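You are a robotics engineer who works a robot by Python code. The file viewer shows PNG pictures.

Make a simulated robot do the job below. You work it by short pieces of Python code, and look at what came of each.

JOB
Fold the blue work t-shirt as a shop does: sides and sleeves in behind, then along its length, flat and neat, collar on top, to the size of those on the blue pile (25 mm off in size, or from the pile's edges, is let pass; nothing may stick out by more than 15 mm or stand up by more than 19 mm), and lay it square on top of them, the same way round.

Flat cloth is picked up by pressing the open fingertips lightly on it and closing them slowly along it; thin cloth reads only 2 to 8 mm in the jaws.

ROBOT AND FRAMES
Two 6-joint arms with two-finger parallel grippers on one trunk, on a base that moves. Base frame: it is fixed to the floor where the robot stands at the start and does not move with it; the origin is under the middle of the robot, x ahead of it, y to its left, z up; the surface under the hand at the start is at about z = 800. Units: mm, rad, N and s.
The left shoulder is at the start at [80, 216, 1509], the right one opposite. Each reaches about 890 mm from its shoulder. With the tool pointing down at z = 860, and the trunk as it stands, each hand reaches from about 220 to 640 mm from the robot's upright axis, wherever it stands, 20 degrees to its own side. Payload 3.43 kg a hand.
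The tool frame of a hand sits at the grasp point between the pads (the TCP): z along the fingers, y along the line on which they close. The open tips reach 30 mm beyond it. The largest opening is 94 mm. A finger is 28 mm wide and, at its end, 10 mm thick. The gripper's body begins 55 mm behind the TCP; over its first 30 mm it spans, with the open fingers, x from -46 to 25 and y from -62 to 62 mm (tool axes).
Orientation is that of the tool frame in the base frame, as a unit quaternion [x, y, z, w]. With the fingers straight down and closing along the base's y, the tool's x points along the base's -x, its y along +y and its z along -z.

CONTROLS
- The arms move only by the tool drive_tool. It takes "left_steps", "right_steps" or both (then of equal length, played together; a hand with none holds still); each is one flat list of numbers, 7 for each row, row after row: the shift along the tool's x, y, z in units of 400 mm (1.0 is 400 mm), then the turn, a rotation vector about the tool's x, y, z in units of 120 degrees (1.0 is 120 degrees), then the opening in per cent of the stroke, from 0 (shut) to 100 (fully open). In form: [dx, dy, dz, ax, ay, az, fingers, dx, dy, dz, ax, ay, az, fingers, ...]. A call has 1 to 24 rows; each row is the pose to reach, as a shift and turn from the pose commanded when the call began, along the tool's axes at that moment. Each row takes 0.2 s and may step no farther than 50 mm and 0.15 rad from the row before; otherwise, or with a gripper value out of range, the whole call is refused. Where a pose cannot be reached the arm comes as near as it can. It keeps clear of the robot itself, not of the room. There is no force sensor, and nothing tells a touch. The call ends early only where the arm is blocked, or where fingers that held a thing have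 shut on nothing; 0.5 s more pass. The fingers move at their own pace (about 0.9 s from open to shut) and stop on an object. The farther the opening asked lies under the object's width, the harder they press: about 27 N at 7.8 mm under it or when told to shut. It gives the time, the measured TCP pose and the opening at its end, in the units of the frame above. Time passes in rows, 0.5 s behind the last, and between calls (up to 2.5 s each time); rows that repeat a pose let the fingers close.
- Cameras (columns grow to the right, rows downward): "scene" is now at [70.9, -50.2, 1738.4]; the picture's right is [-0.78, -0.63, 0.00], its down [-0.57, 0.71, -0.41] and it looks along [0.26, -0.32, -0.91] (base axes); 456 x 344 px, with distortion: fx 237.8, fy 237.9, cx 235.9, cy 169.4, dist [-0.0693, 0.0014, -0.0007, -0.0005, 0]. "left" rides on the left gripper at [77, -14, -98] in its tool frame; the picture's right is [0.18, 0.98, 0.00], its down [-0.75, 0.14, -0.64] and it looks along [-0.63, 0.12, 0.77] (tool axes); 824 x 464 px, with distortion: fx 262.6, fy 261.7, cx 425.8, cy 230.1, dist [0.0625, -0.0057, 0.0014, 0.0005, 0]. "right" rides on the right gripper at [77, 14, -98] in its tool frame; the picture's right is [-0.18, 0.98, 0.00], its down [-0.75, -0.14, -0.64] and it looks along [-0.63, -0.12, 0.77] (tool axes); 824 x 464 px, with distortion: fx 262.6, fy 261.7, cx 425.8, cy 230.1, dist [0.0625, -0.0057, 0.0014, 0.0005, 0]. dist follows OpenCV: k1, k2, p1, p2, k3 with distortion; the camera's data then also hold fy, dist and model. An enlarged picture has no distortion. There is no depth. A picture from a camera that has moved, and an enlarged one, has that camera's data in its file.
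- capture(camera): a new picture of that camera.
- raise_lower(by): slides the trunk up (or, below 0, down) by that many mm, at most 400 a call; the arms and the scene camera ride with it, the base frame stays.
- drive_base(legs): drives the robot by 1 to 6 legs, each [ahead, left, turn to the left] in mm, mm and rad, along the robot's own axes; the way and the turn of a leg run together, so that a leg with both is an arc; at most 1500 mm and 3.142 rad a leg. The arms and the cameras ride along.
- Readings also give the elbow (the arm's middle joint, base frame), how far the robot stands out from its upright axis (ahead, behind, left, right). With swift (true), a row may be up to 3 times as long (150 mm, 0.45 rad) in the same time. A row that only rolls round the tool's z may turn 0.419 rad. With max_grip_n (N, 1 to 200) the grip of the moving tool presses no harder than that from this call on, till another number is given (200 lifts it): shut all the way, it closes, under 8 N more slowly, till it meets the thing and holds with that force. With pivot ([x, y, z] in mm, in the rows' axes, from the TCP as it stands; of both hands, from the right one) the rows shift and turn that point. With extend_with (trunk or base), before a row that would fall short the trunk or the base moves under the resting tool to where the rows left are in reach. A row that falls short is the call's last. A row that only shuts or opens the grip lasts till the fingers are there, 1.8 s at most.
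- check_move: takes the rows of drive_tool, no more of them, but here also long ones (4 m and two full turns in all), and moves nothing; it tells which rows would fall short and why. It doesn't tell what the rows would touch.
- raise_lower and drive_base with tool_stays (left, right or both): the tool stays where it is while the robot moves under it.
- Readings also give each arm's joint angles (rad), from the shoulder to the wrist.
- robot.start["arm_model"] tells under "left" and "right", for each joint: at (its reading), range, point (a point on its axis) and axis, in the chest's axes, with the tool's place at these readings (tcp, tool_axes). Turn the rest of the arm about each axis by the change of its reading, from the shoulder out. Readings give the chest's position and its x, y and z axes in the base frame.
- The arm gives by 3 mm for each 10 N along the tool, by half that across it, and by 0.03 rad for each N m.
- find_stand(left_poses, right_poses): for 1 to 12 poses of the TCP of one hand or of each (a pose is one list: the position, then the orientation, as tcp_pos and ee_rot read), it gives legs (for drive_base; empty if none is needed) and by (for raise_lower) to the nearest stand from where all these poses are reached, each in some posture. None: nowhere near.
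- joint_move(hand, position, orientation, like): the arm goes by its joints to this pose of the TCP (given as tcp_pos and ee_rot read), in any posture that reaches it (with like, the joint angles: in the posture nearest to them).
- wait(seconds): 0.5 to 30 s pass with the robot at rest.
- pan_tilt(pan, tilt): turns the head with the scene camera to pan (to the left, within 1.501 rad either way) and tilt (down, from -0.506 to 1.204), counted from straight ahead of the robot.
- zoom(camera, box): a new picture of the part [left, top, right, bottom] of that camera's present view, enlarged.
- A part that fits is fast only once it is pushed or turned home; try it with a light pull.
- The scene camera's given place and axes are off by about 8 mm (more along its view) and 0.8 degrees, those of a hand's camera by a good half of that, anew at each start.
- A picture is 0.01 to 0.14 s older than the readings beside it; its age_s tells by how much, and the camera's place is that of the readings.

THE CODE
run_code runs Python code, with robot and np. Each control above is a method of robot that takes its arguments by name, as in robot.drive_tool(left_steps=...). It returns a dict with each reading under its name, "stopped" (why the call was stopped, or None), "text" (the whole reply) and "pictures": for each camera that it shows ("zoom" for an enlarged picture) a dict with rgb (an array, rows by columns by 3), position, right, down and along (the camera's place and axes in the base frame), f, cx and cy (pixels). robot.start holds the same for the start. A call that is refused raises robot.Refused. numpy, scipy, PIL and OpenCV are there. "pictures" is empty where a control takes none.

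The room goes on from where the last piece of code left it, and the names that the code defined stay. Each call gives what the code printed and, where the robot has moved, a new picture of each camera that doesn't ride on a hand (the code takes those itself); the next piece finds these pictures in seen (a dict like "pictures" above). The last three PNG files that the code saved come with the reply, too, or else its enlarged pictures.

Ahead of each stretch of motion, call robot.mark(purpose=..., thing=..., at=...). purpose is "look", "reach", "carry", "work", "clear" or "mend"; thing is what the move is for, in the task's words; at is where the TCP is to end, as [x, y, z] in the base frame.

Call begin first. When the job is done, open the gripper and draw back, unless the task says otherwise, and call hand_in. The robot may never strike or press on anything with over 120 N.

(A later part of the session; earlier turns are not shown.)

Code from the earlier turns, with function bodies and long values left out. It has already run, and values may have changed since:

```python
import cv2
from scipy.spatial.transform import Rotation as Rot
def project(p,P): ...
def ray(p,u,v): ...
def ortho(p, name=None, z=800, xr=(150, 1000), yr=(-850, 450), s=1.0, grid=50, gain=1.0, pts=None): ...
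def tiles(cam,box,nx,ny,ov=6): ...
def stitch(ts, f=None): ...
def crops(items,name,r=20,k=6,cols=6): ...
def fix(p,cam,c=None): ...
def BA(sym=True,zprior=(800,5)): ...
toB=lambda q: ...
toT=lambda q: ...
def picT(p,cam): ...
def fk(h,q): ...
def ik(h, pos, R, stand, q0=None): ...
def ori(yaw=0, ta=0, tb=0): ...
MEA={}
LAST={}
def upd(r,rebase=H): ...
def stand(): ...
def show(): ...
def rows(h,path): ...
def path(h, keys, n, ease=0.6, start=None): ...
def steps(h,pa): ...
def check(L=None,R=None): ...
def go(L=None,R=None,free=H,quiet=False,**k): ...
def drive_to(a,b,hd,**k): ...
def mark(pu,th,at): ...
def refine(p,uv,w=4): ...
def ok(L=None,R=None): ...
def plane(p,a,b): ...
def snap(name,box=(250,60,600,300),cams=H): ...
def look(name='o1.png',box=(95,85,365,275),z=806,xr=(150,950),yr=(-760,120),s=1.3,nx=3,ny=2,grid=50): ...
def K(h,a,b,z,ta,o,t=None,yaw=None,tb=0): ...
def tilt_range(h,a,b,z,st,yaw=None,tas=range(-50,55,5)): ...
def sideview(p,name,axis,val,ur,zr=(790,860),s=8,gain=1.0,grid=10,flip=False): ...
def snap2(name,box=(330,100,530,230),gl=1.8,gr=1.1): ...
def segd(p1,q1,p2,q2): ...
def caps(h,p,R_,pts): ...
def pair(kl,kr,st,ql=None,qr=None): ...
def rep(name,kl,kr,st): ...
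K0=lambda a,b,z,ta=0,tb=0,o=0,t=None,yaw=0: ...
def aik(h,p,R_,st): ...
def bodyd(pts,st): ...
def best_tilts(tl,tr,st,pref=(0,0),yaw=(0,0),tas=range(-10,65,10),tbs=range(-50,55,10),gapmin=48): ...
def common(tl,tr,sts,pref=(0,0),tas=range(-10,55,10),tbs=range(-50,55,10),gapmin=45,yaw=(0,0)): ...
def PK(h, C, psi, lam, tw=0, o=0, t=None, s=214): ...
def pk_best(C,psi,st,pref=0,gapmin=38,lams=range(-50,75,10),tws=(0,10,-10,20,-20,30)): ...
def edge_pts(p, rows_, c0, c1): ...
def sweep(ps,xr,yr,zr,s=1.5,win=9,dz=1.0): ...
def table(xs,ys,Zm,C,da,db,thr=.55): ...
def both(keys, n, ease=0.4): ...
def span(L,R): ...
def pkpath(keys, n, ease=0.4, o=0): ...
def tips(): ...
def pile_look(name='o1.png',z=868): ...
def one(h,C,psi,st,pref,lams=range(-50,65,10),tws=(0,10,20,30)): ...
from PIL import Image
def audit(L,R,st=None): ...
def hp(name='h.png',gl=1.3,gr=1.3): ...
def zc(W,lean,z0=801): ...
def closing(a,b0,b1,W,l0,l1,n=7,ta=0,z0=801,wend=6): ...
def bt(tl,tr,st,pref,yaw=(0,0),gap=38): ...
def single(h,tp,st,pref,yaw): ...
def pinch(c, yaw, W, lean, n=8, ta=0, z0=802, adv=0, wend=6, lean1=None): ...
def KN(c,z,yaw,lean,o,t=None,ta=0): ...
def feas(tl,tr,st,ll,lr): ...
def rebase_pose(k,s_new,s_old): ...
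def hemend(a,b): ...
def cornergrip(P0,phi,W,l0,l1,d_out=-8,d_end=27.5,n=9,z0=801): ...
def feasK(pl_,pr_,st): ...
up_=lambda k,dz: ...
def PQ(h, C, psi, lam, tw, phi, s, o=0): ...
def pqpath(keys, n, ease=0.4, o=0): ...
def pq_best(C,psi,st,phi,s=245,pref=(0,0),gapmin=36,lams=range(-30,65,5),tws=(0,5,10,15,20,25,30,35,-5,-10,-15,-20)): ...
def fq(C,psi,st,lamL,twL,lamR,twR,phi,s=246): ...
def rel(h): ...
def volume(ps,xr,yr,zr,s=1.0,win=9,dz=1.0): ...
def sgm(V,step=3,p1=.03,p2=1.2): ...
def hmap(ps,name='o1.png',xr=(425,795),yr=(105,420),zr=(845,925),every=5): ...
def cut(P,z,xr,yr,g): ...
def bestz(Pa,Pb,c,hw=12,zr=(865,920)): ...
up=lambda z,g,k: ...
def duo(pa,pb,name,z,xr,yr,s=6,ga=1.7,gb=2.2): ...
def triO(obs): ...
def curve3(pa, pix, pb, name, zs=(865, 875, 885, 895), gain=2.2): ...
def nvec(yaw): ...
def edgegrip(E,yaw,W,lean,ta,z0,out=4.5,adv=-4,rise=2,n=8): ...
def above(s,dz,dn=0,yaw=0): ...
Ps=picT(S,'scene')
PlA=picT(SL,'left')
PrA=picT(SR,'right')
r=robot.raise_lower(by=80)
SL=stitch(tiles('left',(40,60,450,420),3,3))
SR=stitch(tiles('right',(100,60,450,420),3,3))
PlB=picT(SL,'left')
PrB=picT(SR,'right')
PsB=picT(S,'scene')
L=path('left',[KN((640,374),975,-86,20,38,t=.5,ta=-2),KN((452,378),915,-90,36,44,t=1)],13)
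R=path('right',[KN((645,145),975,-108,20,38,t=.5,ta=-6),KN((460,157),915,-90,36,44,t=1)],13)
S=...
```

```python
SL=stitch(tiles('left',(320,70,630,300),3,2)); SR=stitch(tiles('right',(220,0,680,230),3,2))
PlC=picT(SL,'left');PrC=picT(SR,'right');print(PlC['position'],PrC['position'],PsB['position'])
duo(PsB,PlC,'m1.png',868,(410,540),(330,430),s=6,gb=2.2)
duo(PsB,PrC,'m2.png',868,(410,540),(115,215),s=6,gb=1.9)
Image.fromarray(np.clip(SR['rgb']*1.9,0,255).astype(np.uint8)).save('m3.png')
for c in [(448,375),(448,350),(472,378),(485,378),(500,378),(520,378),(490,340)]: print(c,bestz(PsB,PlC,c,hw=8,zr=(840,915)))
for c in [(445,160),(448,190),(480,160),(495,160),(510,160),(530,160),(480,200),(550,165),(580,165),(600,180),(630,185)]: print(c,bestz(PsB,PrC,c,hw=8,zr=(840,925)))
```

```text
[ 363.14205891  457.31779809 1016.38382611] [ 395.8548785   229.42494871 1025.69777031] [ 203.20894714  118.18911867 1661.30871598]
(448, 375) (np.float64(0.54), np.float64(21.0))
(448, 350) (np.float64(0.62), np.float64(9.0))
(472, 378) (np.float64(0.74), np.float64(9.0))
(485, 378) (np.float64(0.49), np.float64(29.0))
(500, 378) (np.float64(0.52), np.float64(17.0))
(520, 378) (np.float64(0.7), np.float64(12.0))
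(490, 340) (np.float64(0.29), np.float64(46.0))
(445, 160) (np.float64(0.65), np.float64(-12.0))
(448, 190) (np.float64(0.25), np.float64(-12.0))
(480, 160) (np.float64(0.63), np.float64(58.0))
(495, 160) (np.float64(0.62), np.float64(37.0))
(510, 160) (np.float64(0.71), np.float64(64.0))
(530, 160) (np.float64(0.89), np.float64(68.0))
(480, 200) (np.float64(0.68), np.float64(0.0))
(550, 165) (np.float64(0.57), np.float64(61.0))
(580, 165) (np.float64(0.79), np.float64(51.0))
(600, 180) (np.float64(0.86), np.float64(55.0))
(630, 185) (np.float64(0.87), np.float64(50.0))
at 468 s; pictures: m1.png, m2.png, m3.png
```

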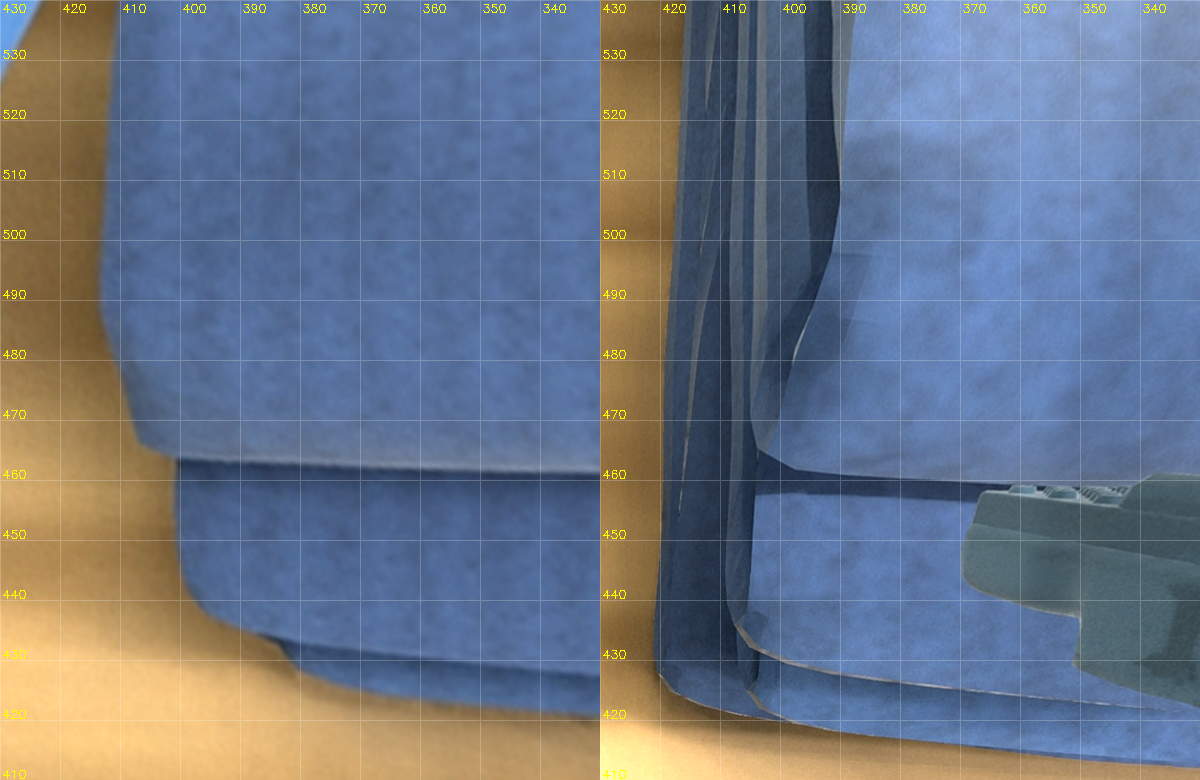

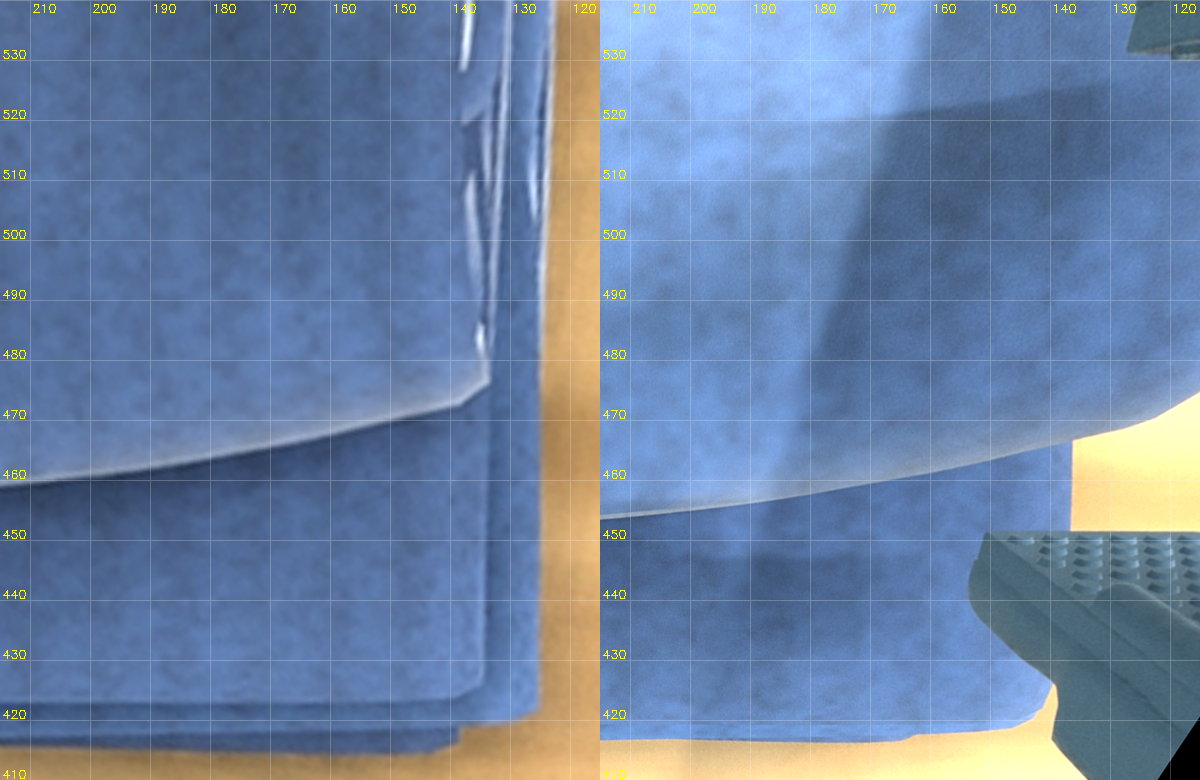

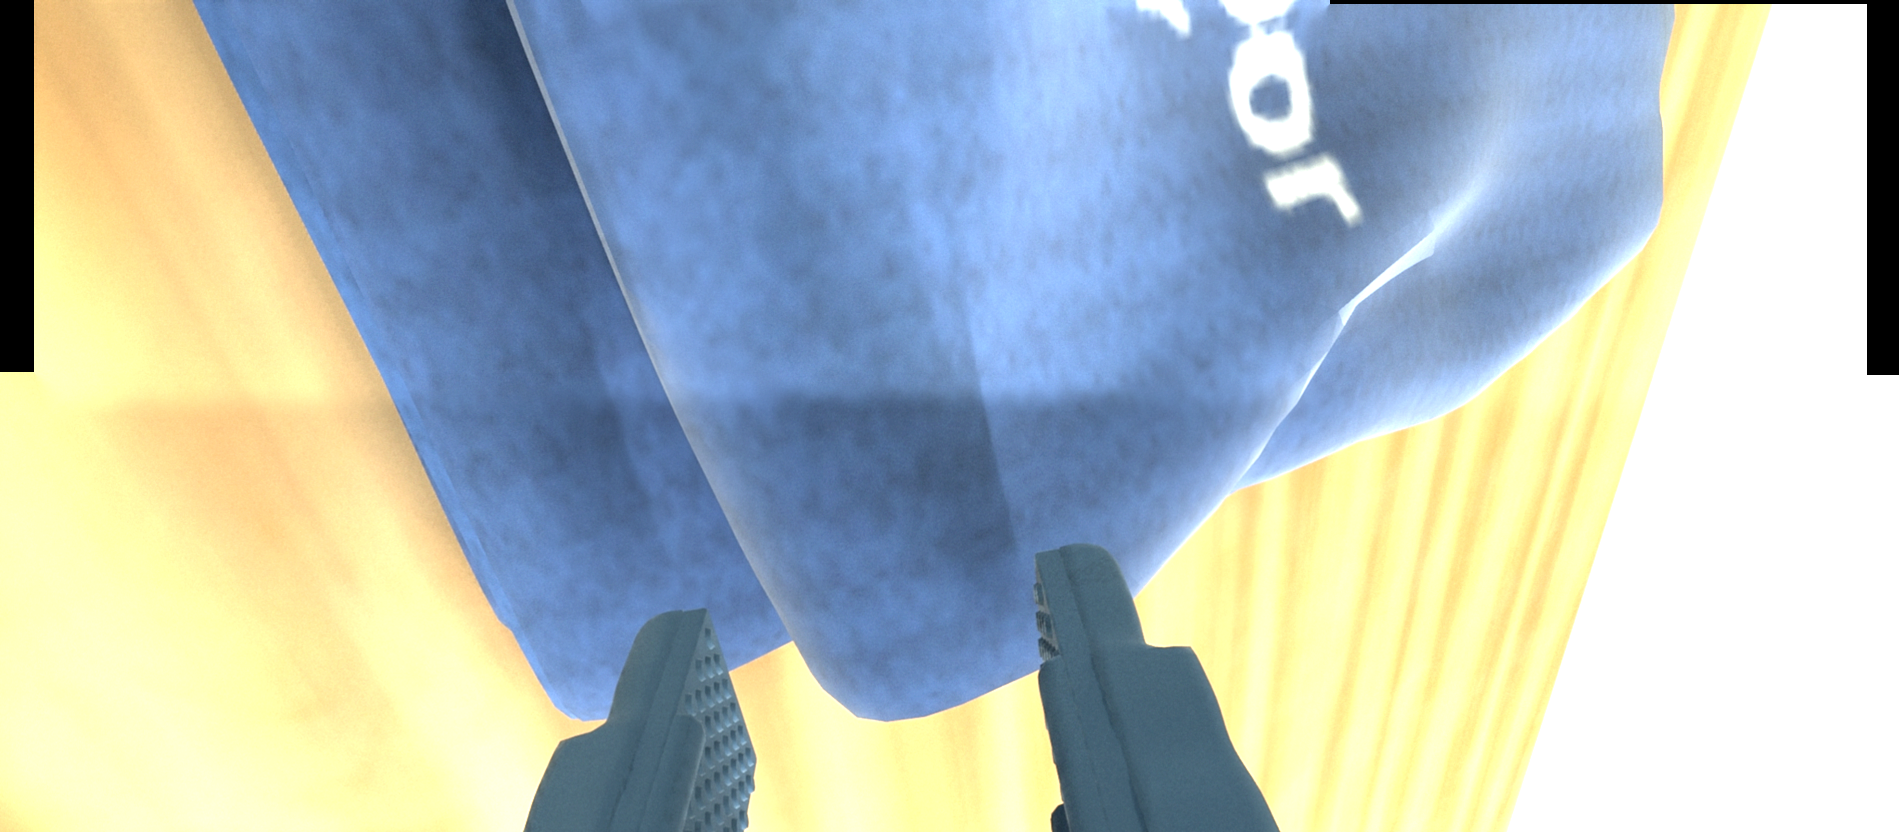

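```python
def hitb(p,u,v,b):
    d=ray(p,u,v);o=np.asarray(p['position']);return o+d*(b-o[1])/d[1]
print(SR['rgb'].shape)
sil=[(830,695),(885,720),(960,705),(1035,672),(1140,590),(1228,493),(1300,400),(1340,318),(1430,235),(1330,450),(1440,412),(1560,320),(1655,232)]
for u,v in sil: print((u,v),[hitb(PrC,u,v,b).round().tolist() for b in(135,145,170)])
sideview(PrC,'m1.png',1,138,(440,700),zr=(840,940),s=5,gain=1.9)
sideview(PlC,'m2.png',1,402,(420,790),zr=(800,920),s=4,gain=2.2)
x3,y3,Z,Cf=hmap([PsB,PrB,PlB],'m3.png',xr=(450,800),yr=(120,410),zr=(850,935))
```

```text
(832, 1899, 3)
(830, 695) [[461.0, 135.0, 889.0], [455.0, 145.0, 904.0], [437.0, 170.0, 940.0]]
(885, 720) [[463.0, 135.0, 904.0], [456.0, 145.0, 917.0], [438.0, 170.0, 949.0]]
(960, 705) [[475.0, 135.0, 911.0], [467.0, 145.0, 923.0], [446.0, 170.0, 953.0]]
(1035, 672) [[490.0, 135.0, 914.0], [480.0, 145.0, 925.0], [455.0, 170.0, 955.0]]
(1140, 590) [[522.0, 135.0, 908.0], [509.0, 145.0, 921.0], [475.0, 170.0, 952.0]]
(1228, 493) [[564.0, 135.0, 895.0], [546.0, 145.0, 909.0], [502.0, 170.0, 943.0]]
(1300, 400) [[615.0, 135.0, 875.0], [592.0, 145.0, 891.0], [534.0, 170.0, 931.0]]
(1340, 318) [[673.0, 135.0, 846.0], [644.0, 145.0, 865.0], [570.0, 170.0, 913.0]]
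(1430, 235) [[757.0, 135.0, 821.0], [718.0, 145.0, 843.0], [623.0, 170.0, 897.0]]
(1330, 450) [[592.0, 135.0, 899.0], [572.0, 145.0, 913.0], [520.0, 170.0, 946.0]]
(1440, 412) [[621.0, 135.0, 907.0], [597.0, 145.0, 920.0], [537.0, 170.0, 951.0]]
(1560, 320) [[686.0, 135.0, 899.0], [655.0, 145.0, 913.0], [578.0, 170.0, 946.0]]
(1655, 232) [[766.0, 135.0, 885.0], [726.0, 145.0, 899.0], [628.0, 170.0, 937.0]]
      404  389  374  359  344  329  314  299  284  269  254  239  224  209  194  179  164  149  134
 794   11   59   59   56   55   79    .   31   10   11   11   31   32   11   10    8   12   74   33
 779   14   36   39   58   30   25   22   19   20   47   60   68   34   34   50   79   77   81   15
 764    9   30   43   41   35   29   27   26   21   19   20   21   21   21   23   28   33   32   22
 749    .   36   44   41   36   33   30   24   17   18   18   19   20   19   20   26   43   44   53
 734    .   38   44   40   70   33   31   28   22   23   24   26   10   11   37   38   44    6   50
 719    .   40   43   40   35   35   31   27   25   23   80   71   31   35   36   37   49   48   49
 704    .   38   42   40   36   68   34   29   24   23   24   79   29   35   47   47   48   41   43
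 689   33   37   41   39   36   37   20   18   21   23   22   24   30   36   67   46   49   53   47
 674   22   38   41   41   38   37   36   18   12   23   22   23   29   35   57   46   48   52   50
 659   22   39   39   77   38   37   20   66   26   26   28   26   28   36   59   48   37   52   50
 644   32   41   40   40   40   36   32   15   26   28   29   28   29   62   54   43   39   49   74
 629   28    0   42   40   42   36   31   28   27   29   28   28   31   36   43   46   58    0    3
 614   16    0   41   42   42    7   31   30   60   30   30   29   32   36   42   74   55    3   38
 599   20    1   42   39   43   41   33   33   35   31   30   30   36   38   72   53   47   36   44
 584   15   27   39   38   45   45   35   34   35   33   30   29   34   38   43   54   50    7   42
 569    7    4   39   39   42   46   13   12   10   23   34   35   34   39    3   24   45    8    1
 554    6    4   42   38   38   39   43   41   40   40   40   39   82   40    1    5   10   -2    6
 539    9    5   40   37   37   38   38   36   35   34    .   41   42   30    4    3   76   14   17
 524    7    1   34   34   34   34   36   36   33   31   35   43   76   29    5    8    .    .    0
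 509    4    3   40   39   35   34   31   32   25   26   27   37   77   19   67    4   74   65   68
 494    0   -2   37   37   36   34   32   27   24   23   29   30   77    8   58   28   65   73    .
 479   13   40   40   37   36   34   33   26   23   25   28   35   77   48   47   16   58   64   63
 464    7    0   40   39   39   34   34   33   81   31   78   30   78    7    .   15   59   64   55
at 468 s; pictures: m1.png, m2.png, m3.png
```

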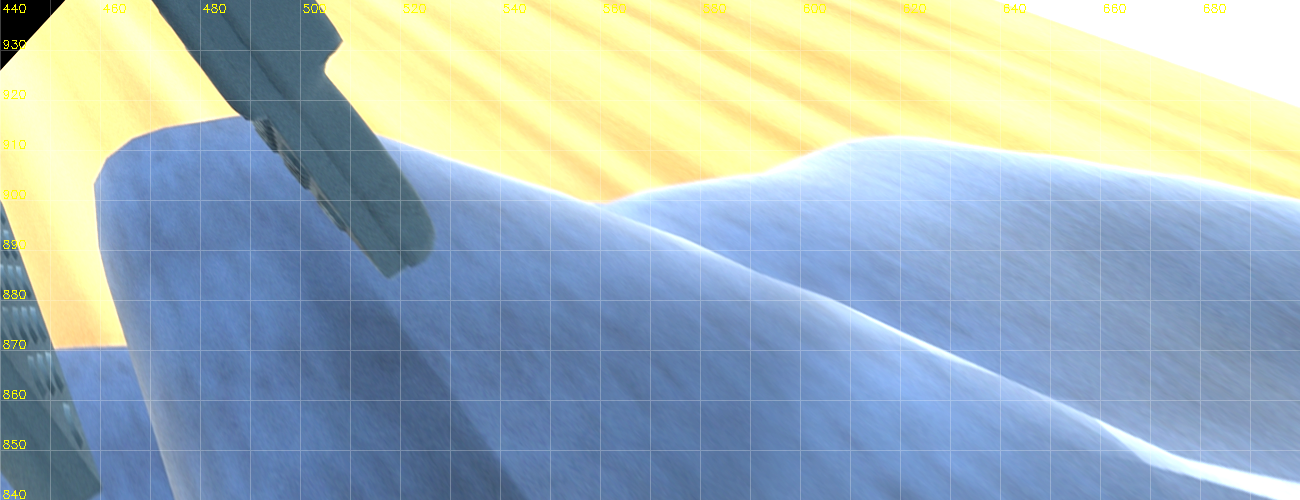

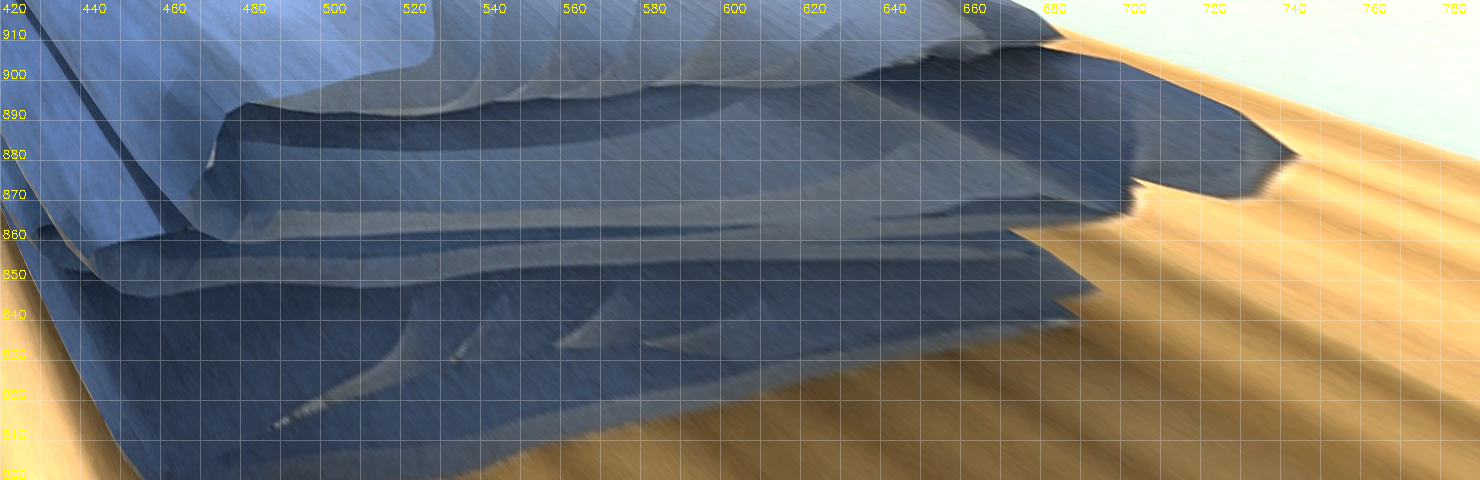

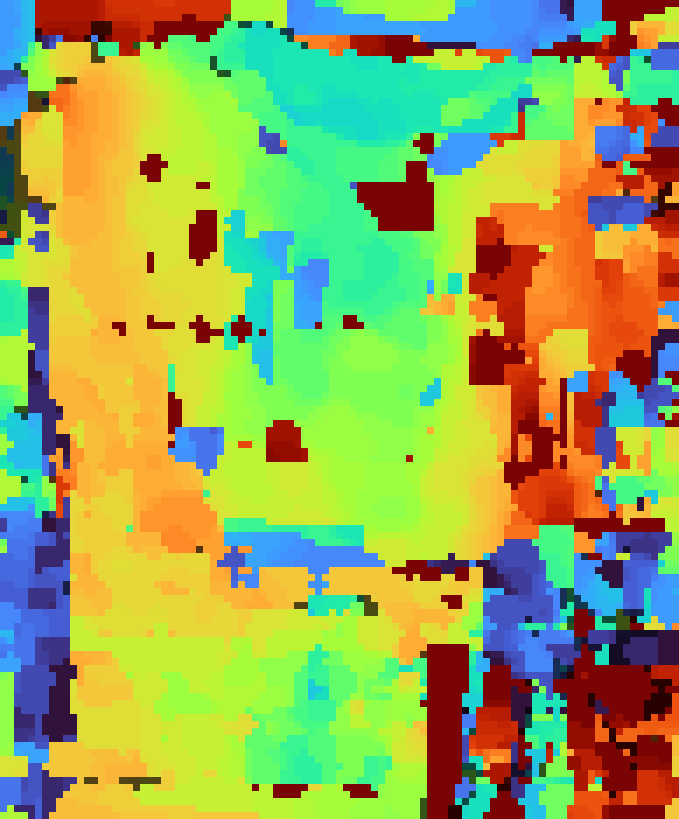

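```python
from scipy.ndimage import gaussian_filter as gf
def bp(P,z,xr,yr,s=2,lo=1.0,hi=4.0):
    g=np.log(ortho(P,None,z=z,xr=(xr[0]-8,xr[1]+8),yr=(yr[0]-8,yr[1]+8),s=s*2,grid=0).astype(float).sum(2)+10)
    g=gf(g,lo*s*2)-gf(g,hi*s*2);k=8*s*2
    return g[k:-k,k:-k]
def bz(Pa,Pb,xr,yr,zr=(835,925),top=2):
    zs=np.arange(*zr,1.);c=[]
    for z in zs:
        A,B=bp(Pa,z,xr,yr),bp(Pb,z,xr,yr);A=np.tanh(A/(2*np.median(np.abs(A))+1e-9));B=np.tanh(B/(2*np.median(np.abs(B))+1e-9));A-=A.mean();B-=B.mean()
        c.append((A*B).sum()/np.sqrt((A*A).sum()*(B*B).sum()+1e-12))
    c=np.array(c);pk=[i for i in range(1,len(c)-1) if c[i]>=c[i-1] and c[i]>=c[i+1]];pk.sort(key=lambda i:-c[i])
    return [(int(zs[i]),round(float(c[i]),2)) for i in pk[:top]]
for xr,yr in[((438,456),(372,396)),((436,456),(350,396)),((470,490),(365,395)),((490,515),(360,390)),((470,500),(335,365))]: print('L',xr,yr,bz(PsB,PlC,xr,yr))
for xr,yr in[((430,455),(155,185)),((430,452),(180,215)),((430,450),(210,250)),((470,495),(150,175)),((495,520),(150,175)),((470,500),(180,210)),((470,500),(210,240)),((520,550),(155,185)),((550,580),(170,195))]: print('R',xr,yr,bz(PsB,PrC,xr,yr))
print('pile corner L',triO([(PsB,(437,396,868)),(PlC,(432,404,868))]))
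print('fold corner L',triO([(PsB,(466,407,868)),(PlC,(465,403.5,868))]))
print('pile corner R',triO([(PsB,(425,137,868)),(PrC,(421,142,868))]))
```

```text
L (438, 456) (372, 396) [(841, 0.81), (864, 0.38)]
L (436, 456) (350, 396) [(841, 0.75), (862, 0.31)]
L (470, 490) (365, 395) [(909, 0.37), (856, 0.25)]
L (490, 515) (360, 390) [(897, 0.46), (869, 0.39)]
L (470, 500) (335, 365) [(897, 0.45), (882, 0.26)]
R (430, 455) (155, 185) [(864, 0.3), (887, -0.06)]
R (430, 452) (180, 215) [(863, 0.24), (903, -0.42)]
R (430, 450) (210, 250) [(861, 0.03), (875, -0.02)]
R (470, 495) (150, 175) [(887, 0.29), (912, 0.2)]
R (495, 520) (150, 175) [(858, 0.59), (914, 0.41)]
R (470, 500) (180, 210) [(867, 0.29), (854, 0.23)]
R (470, 500) (210, 240) [(908, 0.37), (906, 0.37)]
R (520, 550) (155, 185) [(914, 0.14), (889, -0.06)]
R (550, 580) (170, 195) [(837, 0.35), (881, 0.3)]
pile corner L (array([439.1, 399.8, 855.9]), [1.4, 1.4])
fold corner L (array([463.8, 405.1, 871.6]), [1.1, 1.1])
pile corner R (array([424.4, 137.6, 861.5]), [2.4, 2.4])
at 468 s; pictures: none, as the robot has not moved
```

```python
def bz2(Pa,Pb,xr,yr,zr=(840,925),top=2,lo=.9,hi=3.5):
    zs=np.arange(*zr,1.);c=[];s=3
    for z in zs:
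        G=[]
        for P in(Pa,Pb):
            g=np.log(ortho(P,None,z=z,xr=xr,yr=yr,s=s,grid=0).astype(float).sum(2)+10)
            g=gf(g,lo*s,mode='nearest')-gf(g,hi*s,mode='nearest');g=np.clip(g,-.02,.02);G.append(g-g.mean())
        A,B=G;c.append((A*B).sum()/np.sqrt((A*A).sum()*(B*B).sum()+1e-12))
    c=np.array(c);pk=[i for i in range(1,len(c)-1) if c[i]>=c[i-1] and c[i]>=c[i+1]];pk.sort(key=lambda i:-c[i])
    return [(int(zs[i]),round(float(c[i]),2)) for i in pk[:top]]
for xr,yr in[((440,456),(372,396)),((470,490),(365,395)),((490,515),(360,390)),((470,500),(335,365))]: print('L',xr,yr,bz2(PsB,PlC,xr,yr))
for xr,yr in[((430,455),(158,185)),((430,452),(180,215)),((430,450),(210,250)),((470,495),(150,175)),((495,520),(150,175)),((470,500),(180,210)),((470,500),(210,240)),((520,550),(155,185)),((550,580),(170,195))]: print('R',xr,yr,bz2(PsB,PrC,xr,yr))
def hc(P,z,xr,yr,s=6):
    g=np.log(ortho(P,None,z=z,xr=xr,yr=yr,s=s,grid=0).astype(float).sum(2)+10);g=gf(g,.8*s)-gf(g,4*s);return np.clip(128+g*4000,0,255).astype(np.uint8)
Image.fromarray(np.vstack([np.hstack([hc(P,863,(420,470),(140,240)) for P in(PsB,PrC)]),np.hstack([hc(P,863,(420,470),(310,410)) for P in(PsB,PlC)])])).save('m1.png')
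```

```text
L (440, 456) (372, 396) [(843, 0.4), (865, 0.38)]
L (470, 490) (365, 395) [(877, 0.31), (909, 0.3)]
L (490, 515) (360, 390) [(897, 0.36), (885, 0.34)]
L (470, 500) (335, 365) [(897, 0.36), (907, 0.31)]
R (430, 455) (158, 185) [(867, 0.21), (888, 0.01)]
R (430, 452) (180, 215) [(865, 0.26), (863, 0.25)]
R (430, 450) (210, 250) [(870, 0.21), (867, 0.2)]
R (470, 495) (150, 175) [(887, 0.24), (912, 0.13)]
R (495, 520) (150, 175) [(857, 0.51), (914, 0.38)]
R (470, 500) (180, 210) [(868, 0.29), (853, 0.21)]
R (470, 500) (210, 240) [(900, 0.26), (895, 0.25)]
R (520, 550) (155, 185) [(910, 0.29), (842, 0.07)]
R (550, 580) (170, 195) [(911, 0.34), (882, 0.24)]
at 468 s; pictures: m1.png
```

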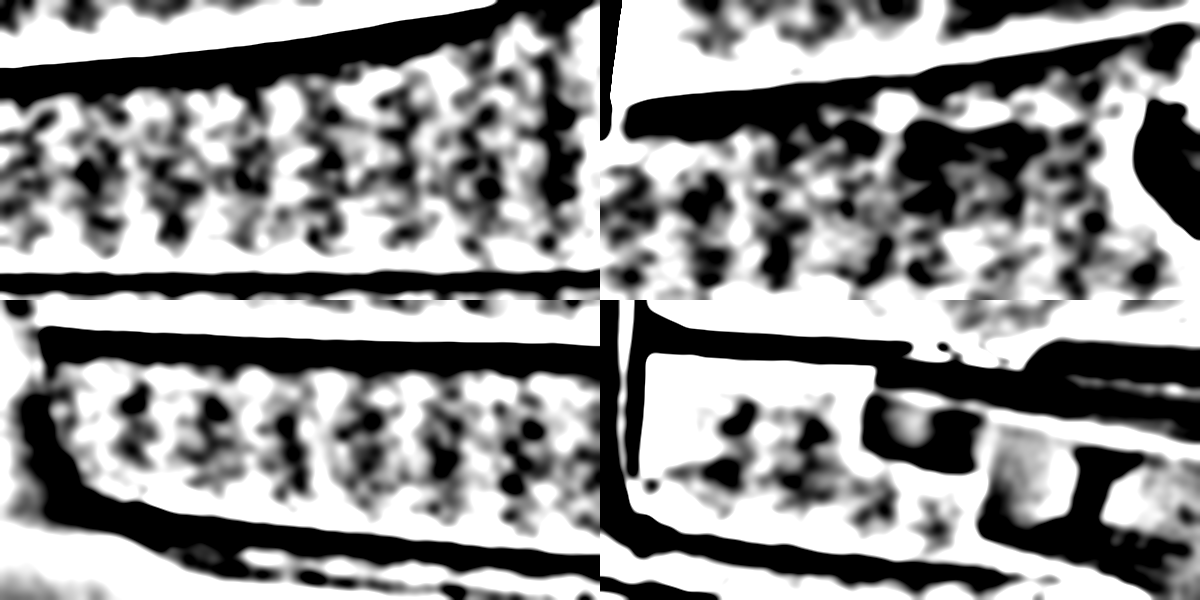

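```python
Sx=stitch(tiles('left',(310,150,560,310),2,2));Px=picT(Sx,'left')
p0,R0=MEA['left'][:2]
ys=np.arange(-70,70,1/6);zs=np.arange(40,-70,-1/6);Zg,Yg=np.meshgrid(zs,ys,indexing='ij')
P=p0+14*R0[:,0]+Yg[...,None]*R0[:,1]+Zg[...,None]*R0[:,2]
uv=np.nan_to_num(project(Px,P),nan=-10).astype(np.float32);im=np.clip(cv2.remap(Px['rgb'],uv[...,0],uv[...,1],cv2.INTER_CUBIC)*2.,0,255).astype(np.uint8)
for y in range(-60,70,10): cv2.line(im,((y+70)*6,0),((y+70)*6,660),(255,255,255),1);cv2.putText(im,str(y),((y+70)*6+2,12),0,.4,(255,255,0),1)
for z in range(-60,40,10): cv2.line(im,(0,(40-z)*6),(840,(40-z)*6),(255,255,255),1);cv2.putText(im,str(z),(2,(40-z)*6-2),0,.4,(255,255,0),1)
Image.fromarray(im).save('m1.png')
for st in (stand(),stand()+[0,0,0,-40],stand()+[-50,0,0,0]):
  for l in(55,62,70):
    print(st.round(),l,[feasK(KN((a,378),z,-82,l,0),KN((a,155),z,yr_,l,0),st) for a,z in((480,885),(430,880)) for yr_ in(-90,-75)])
```

```text
[  98.  132.    0. 1408.] 55 [(0.23, 0.7, 37, 214), (0.23, 0.62, 66, 214), (0.12, 0.54, 37, 213), (0.12, 0.6, 66, 213)]
[  98.  132.    0. 1408.] 62 [(0.04, 0.68, 36, 216), (0.04, 0.62, 66, 216), (-0.06, 0.48, 36, 216), (-0.06, 0.57, 66, 216)]
[  98.  132.    0. 1408.] 70 [(-0.1, 0.63, 35, 218), (-0.1, 0.59, 66, 218), (-0.06, 0.43, 35, 219), (-0.06, 0.51, 66, 219)]
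[  98.  132.    0. 1368.] 55 [(0.33, 0.58, 37, 214), (0.33, 0.49, 66, 214), (0.22, 0.54, 37, 213), (0.22, 0.47, 66, 213)]
[  98.  132.    0. 1368.] 62 [(0.14, 0.64, 36, 216), (0.14, 0.55, 66, 216), (0.02, 0.48, 36, 216), (0.02, 0.53, 66, 216)]
[  98.  132.    0. 1368.] 70 [(-0.06, 0.63, 35, 217), (-0.06, 0.63, 66, 217), (-0.08, 0.43, 35, 219), (-0.08, 0.51, 66, 219)]
[  48.  132.    0. 1408.] 55 [(0.31, 0.76, 37, 215), (0.31, 0.59, 66, 215), (0.22, 0.72, 37, 214), (0.22, 0.64, 66, 214)]
[  48.  132.    0. 1408.] 62 [(0.11, 0.83, 36, 216), (0.11, 0.48, 66, 216), (0.02, 0.68, 36, 216), (0.02, 0.61, 66, 216)]
[  48.  132.    0. 1408.] 70 [(-0.08, 0.8, 35, 217), (-0.08, 0.41, 66, 217), (-0.1, 0.63, 35, 218), (-0.1, 0.59, 66, 218)]
at 468 s; pictures: m1.png
```

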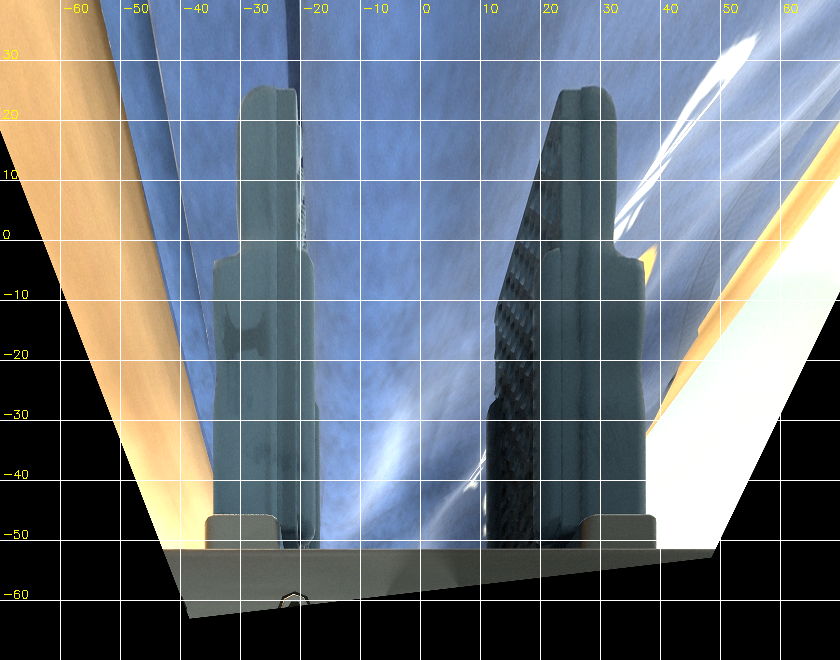

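```python
def LP(e,yaw,lean,W,o=None,t=None,ta=0):
    # pose whose LOWER pad's tip edge is at e (tips lean toward +n)
    R_=Rot.from_euler('z',yaw,degrees=True).as_matrix()@ori(0,ta,lean);y=R_[:,1]
    k=(np.array(e,float)+W/2*y-30*R_[:,2],R_,W if o is None else o)
    return k if t is None else k+(t,)
print(LP((472,155,874),-80,78,56)[1].round(2))
for lr,yr_ in((78,-85),(78,-72),(72,-80)):
    L=path('left',[LP((448,379,880),-84,54,26,t=.7),LP((452,379,872),-84,56,24,t=1)],9)
    R=path('right',[LP((440,152,888),yr_,lr-8,58,t=.7),LP((450,153,875),yr_,lr,58,t=1)],9)
    print(lr,yr_,[(float(a),float(b),c) if a is not None and b is not None else (a,b,c) for a,b,c in audit(L,R)][-3:]);ok(L,R)
    L2=L+[LP((452-10*i,379,872),-84,56,24) for i in(1,2,3,4)];R2=R+[LP((450-10*i,153,875),yr_,lr,58) for i in(1,2,3,4)];ok(L2,R2)
print({k:LAST[k] for k in LAST if 'elbow' in k or 'stand' in k or 'out' in k})
```

```text
[[-0.17  0.2   0.96]
 [ 0.98  0.04  0.17]
 [ 0.    0.98 -0.21]]
78 -85 [(0.17, 0.52, 60), (0.15, 0.52, 61), (0.14, 0.52, 62)]
[('left', 7.7, 0.084), ('right', 6.4, 0.15)] right hand would fall short: row 3, 4, 5, 6, 7, 8, 9 (row 3: the arm would meet the robot's body; short by 7.0 mm and 0.122 rad; no clear posture reaches the last pose from here; it does with the base -71.0 mm ahead and 71.0 to the left; it does with the tool turned by [0.105, 0.367, 0.367] rad about the base axes; with extend_with the robot looks for a place from which the rows are in reach)
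[('left', 10.0, 0.084), ('right', 10.0, 0.15)] right hand would fall short: row 3, 4, 5, 6, 7, 8, 9, 10, 11, 12, 13 (row 3: the arm would meet the robot's body; short by 7.0 mm and 0.122 rad; no clear posture reaches the last pose from here; it does with the base -71.0 mm ahead and 71.0 to the left; with extend_with the robot looks for a place from which the rows are in reach)
78 -72 [(0.17, 0.63, 89), (0.15, 0.63, 90), (0.14, 0.64, 91)]
[('left', 7.7, 0.084), ('right', 6.4, 0.168)] right hand would fall short: row 3, 4, 5, 6, 7, 8, 9 (row 3: the arm would meet the robot's body; short by 5.0 mm and 0.105 rad; no clear posture reaches the last pose from here; it does with the base 0.0 mm ahead and 100.0 to the left; it does with the tool turned by [0.0, 0.192, 0.175] rad about the base axes; with extend_with the robot looks for a place from which the rows are in reach)
[('left', 10.0, 0.084), ('right', 10.0, 0.168)] right hand would fall short: row 3, 4, 5, 6, 7, 8, 9, 10, 11, 12, 13 (row 3: the arm would meet the robot's body; short by 5.0 mm and 0.105 rad; no clear posture reaches the last pose from here; it does with the base 0.0 mm ahead and 100.0 to the left; it does with the tool turned by [0.017, 0.384, 0.367] rad about the base axes; with extend_with the robot looks for a place from which the rows are in reach)
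72 -80 [(0.17, 0.6, 66), (0.15, 0.59, 67), (0.14, 0.59, 68)]
[('left', 7.7, 0.084), ('right', 6.2, 0.13)] right hand would fall short: row 3, 4, 5, 6, 7, 8, 9 (row 3: the arm would meet the robot's body; short by 4.0 mm and 0.07 rad; no clear posture reaches the last pose from here; it does with the base 0.0 mm ahead and 100.0 to the left; it does with the tool turned by [-0.017, 0.524, 0.0] rad about the base axes; with extend_with the robot looks for a place from which the rows are in reach)
[('left', 10.0, 0.084), ('right', 10.0, 0.13)] right hand would fall short: row 3, 4, 5, 6, 7, 8, 9, 10, 11, 12, 13 (row 3: the arm would meet the robot's body; short by 4.0 mm and 0.07 rad; no clear posture reaches the last pose from here; it does with the base -71.0 mm ahead and 71.0 to the left; it does with the tool turned by [0.105, 0.367, 0.349] rad about the base axes; with extend_with the robot looks for a place from which the rows are in reach)
{'left_elbow': [50.0, 309.0, 1090.0], 'right_elbow': [142.0, -137.0, 1045.0], "left joints allow a turn about the tool's z of": [1.222, -4.712], "right joints allow a turn about the tool's z of": [0.349, -5.411], 'stands out': [390.0, 400.0, 360.0, 350.0]}
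at 468 s; pictures: scene
```

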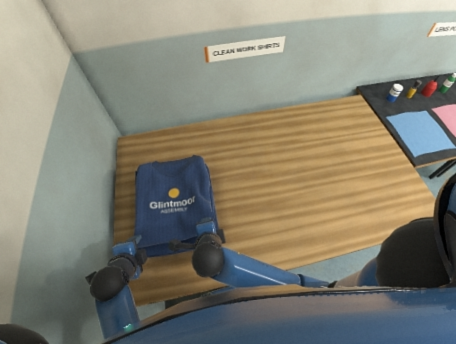

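```python
st=stand()
r=robot.drive_base(legs=[[-120,0,0]],tool_stays='both');upd(r);show()
L=path('left',[LP((448,379,880),-84,54,26,t=.7),LP((452,379,872),-84,56,24,t=1)],10)
R=path('right',[LP((440,152,888),-80,70,58,t=.7),LP((450,153,875),-80,78,58,t=1)],10)
print([(float(a),float(b),c) if a is not None and b is not None else (a,b,c) for a,b,c in audit(L,R)][-3:]);ok(L,R)
L2=L+[LP((452-10*i,379,872),-84,56,24) for i in(1,2,3,4)];R2=R+[LP((450-10*i,153,875),-80,78,58) for i in(1,2,3,4)];ok(L2,R2)
```

```text
left meas [435.  377.1 940.7] cmd [435.  377.1 940.7] rot err [0. 0. 0.] zax [ 0.58  0.   -0.81] open 43.0 q [0.103, -0.25, 0.0, 2.124, 0.065, -1.255, -1.682]
right meas [442.6 156.6 938.8] cmd [442.6 156.6 938.8] rot err [0. 0. 0.] zax [ 0.59 -0.01 -0.81] open 44.7 q [-0.737, 0.012, 0.0, 1.859, -0.422, -1.398, 2.288]
stand [ -21.617  131.336    0.008 1407.8  ] t 470.8 stopped None
[(0.34, 0.44, 71), (0.33, 0.43, 72), (0.32, 0.42, 73)]
[('left', 6.9, 0.075), ('right', 5.7, 0.138)] right hand would fall short: row 9, 10 (row 9: joint 6 at its end (1 is at the shoulder); short by 5.0 mm and 0.035 rad; another posture of the arm reaches the last pose; with extend_with the robot looks for a place from which the rows are in reach)
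[('left', 10.0, 0.075), ('right', 10.0, 0.138)] right hand would fall short: row 9, 10, 11, 12, 13, 14 (row 9: joint 6 at its end (1 is at the shoulder); short by 5.0 mm and 0.035 rad; another posture of the arm reaches the last pose; with extend_with the robot looks for a place from which the rows are in reach)
at 471 s; pictures: scene
```

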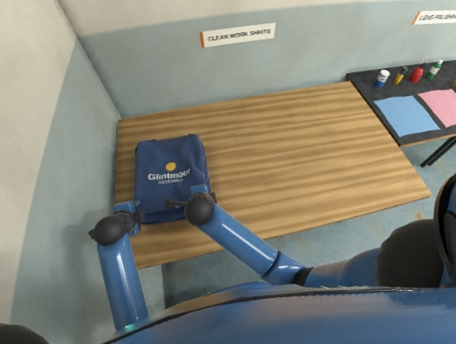

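```python
for yr_,lr,ta in((-80,75,0),(-90,78,0),(-70,78,0),(-90,75,0),(-85,78,-6),(-85,78,6),(-96,78,0)):
    R=path('right',[LP((440,152,888),yr_,lr-8,58,t=.7,ta=ta),LP((450,153,875),yr_,lr,58,t=1,ta=ta)],11)
    R2=R+[LP((a,153,875),yr_,lr,w,ta=ta) for a,w in((472,58),(472,6),(450,6),(425,30))]
    print(yr_,lr,ta,R[-1][1][:,0].round(2),R[-1][1][:,2].round(2),end=' ');ok(None,R2)
```

```text
-80 75 0 [-0.17  0.98  0.  ] [ 0.95  0.17 -0.26] [('right', 26.0, 0.117)] right hand would fall short: row 13, 14, 15 (row 13: joint 6 at its end (1 is at the shoulder); short by 23.0 mm and 0.0 rad; another posture of the arm reaches the last pose; with extend_with the robot looks for a place from which the rows are in reach)
-90 78 0 [-0.  1.  0.] [ 0.98  0.   -0.21] [('right', 26.0, 0.122)] right hand would fall short: row 9, 10, 11, 12, 13, 14, 15 (row 9: joint 6 at its end (1 is at the shoulder); short by 7.0 mm and 0.052 rad; another posture of the arm reaches the last pose; with extend_with the robot looks for a place from which the rows are in reach)
-70 78 0 [-0.34  0.94 -0.  ] [ 0.92  0.33 -0.21] [('right', 26.0, 0.142)] right hand would fall short: row 11, 13, 14, 15 (row 11: joint 6 at its end (1 is at the shoulder); short by 3.0 mm and 0.017 rad; another posture of the arm reaches the last pose; with extend_with the robot looks for a place from which the rows are in reach)
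-90 75 0 [-0.  1. -0.] [ 0.97  0.   -0.26] [('right', 26.0, 0.112)] right hand would fall short: row 10, 11, 12, 13, 14, 15 (row 10: joint 6 at its end (1 is at the shoulder); short by 5.0 mm and 0.035 rad; another posture of the arm reaches the last pose; with extend_with the robot looks for a place from which the rows are in reach)
-85 78 -6 [-0.19  0.98  0.02] [ 0.96  0.19 -0.21] [('right', 26.0, 0.128)] right hand would fall short: row 10, 11, 12, 13, 14, 15 (row 10: joint 6 at its end (1 is at the shoulder); short by 6.0 mm and 0.035 rad; another posture of the arm reaches the last pose; with extend_with the robot looks for a place from which the rows are in reach)
-85 78 6 [ 0.02  1.   -0.02] [ 0.98 -0.02 -0.21] [('right', 26.0, 0.123)] right hand would fall short: row 9, 10, 11, 12, 13, 14, 15 (row 9: joint 6 at its end (1 is at the shoulder); short by 6.0 mm and 0.052 rad; another posture of the arm reaches the last pose; with extend_with the robot looks for a place from which the rows are in reach)
-96 78 0 [ 0.1   0.99 -0.  ] [ 0.97 -0.1  -0.21] [('right', 26.0, 0.124)] right hand would fall short: row 8, 9, 10, 11, 12, 13, 14, 15 (row 8: joint 6 at its end (1 is at the shoulder); short by 5.0 mm and 0.052 rad; another posture of the arm reaches the last pose; with extend_with the robot looks for a place from which the rows are in reach)
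at 471 s; pictures: scene
```

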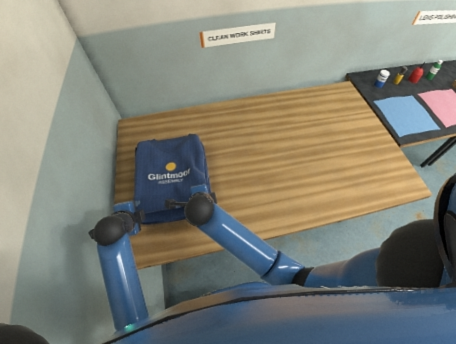

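```python
for yr_,lr,ta in((-80,71,0),(-70,73,0),(-62,76,0),(-55,78,0),(-68,75,0),(-75,72,0)):
    R=path('right',[LP((440,148,888),yr_,lr-8,58,t=.7,ta=ta),LP((450,150,875),yr_,lr,58,t=1,ta=ta)],13)
    R2=R+[LP((a,153,875),yr_,lr,w,ta=ta) for a,w in((472,58),(472,6),(450,6),(425,30))]
    print(yr_,lr,ta,end=' ');ok(None,R2)
```

```text
-80 71 0 [('right', 26.0, 0.088)] every row is in reach
-70 73 0 [('right', 26.0, 0.108)] every row is in reach
-62 76 0 [('right', 26.0, 0.13)] every row is in reach
-55 78 0 [('right', 26.0, 0.148)] every row is in reach
-68 75 0 [('right', 26.0, 0.116)] every row is in reach
-75 72 0 [('right', 26.0, 0.097)] every row is in reach
at 471 s; pictures: scene
```

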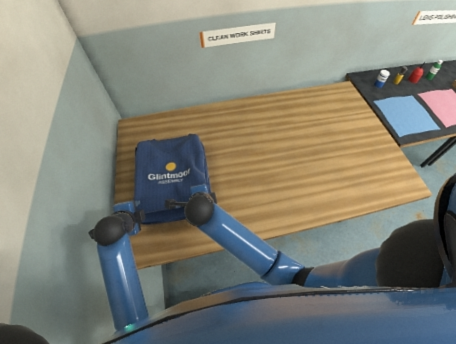

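```python
mark('mend','blue work t-shirt: grip the corners of the length fold',LP((464,380,872),-85,62,26)[0])
L=path('left',[LP((446,379,884),-86,55,32,t=.65),LP((452,379,873),-85,62,28,t=1)],11)
R=path('right',[LP((438,145,890),-74,64,56,t=.65),LP((450,146,875),-68,75,60,t=1)],11)
if ok(L,R):
    go(L,R,free=())
    pl,pr=hp('m1.png',1.8,1.2)
    z0s=snap2('m2.png',box=(310,90,550,240),gl=2.3,gr=1.8)
```

```text
[('left', 6.0, 0.076), ('right', 5.4, 0.125)] every row is in reach
left meas [432.5 376.9 899.4] cmd [432.2 377.3 899.4] rot err [-0.002  0.     0.002] zax [ 0.88  0.08 -0.47] open 27.3 q [0.061, -0.429, 0.0, 1.904, -0.044, -0.394, -1.518]
right meas [431.  138.1 911.5] cmd [430.3 138.1 911.7] rot err [-0.004 -0.006 -0.001] zax [ 0.9   0.36 -0.26] open 60.7 q [-0.665, -0.295, 0.0, 1.709, -1.203, -0.305, 2.831]
stand [ -20.894  131.247    0.008 1407.8  ] t 473.7 stopped None
at 474 s; pictures: scene, m1.png, m2.png
```

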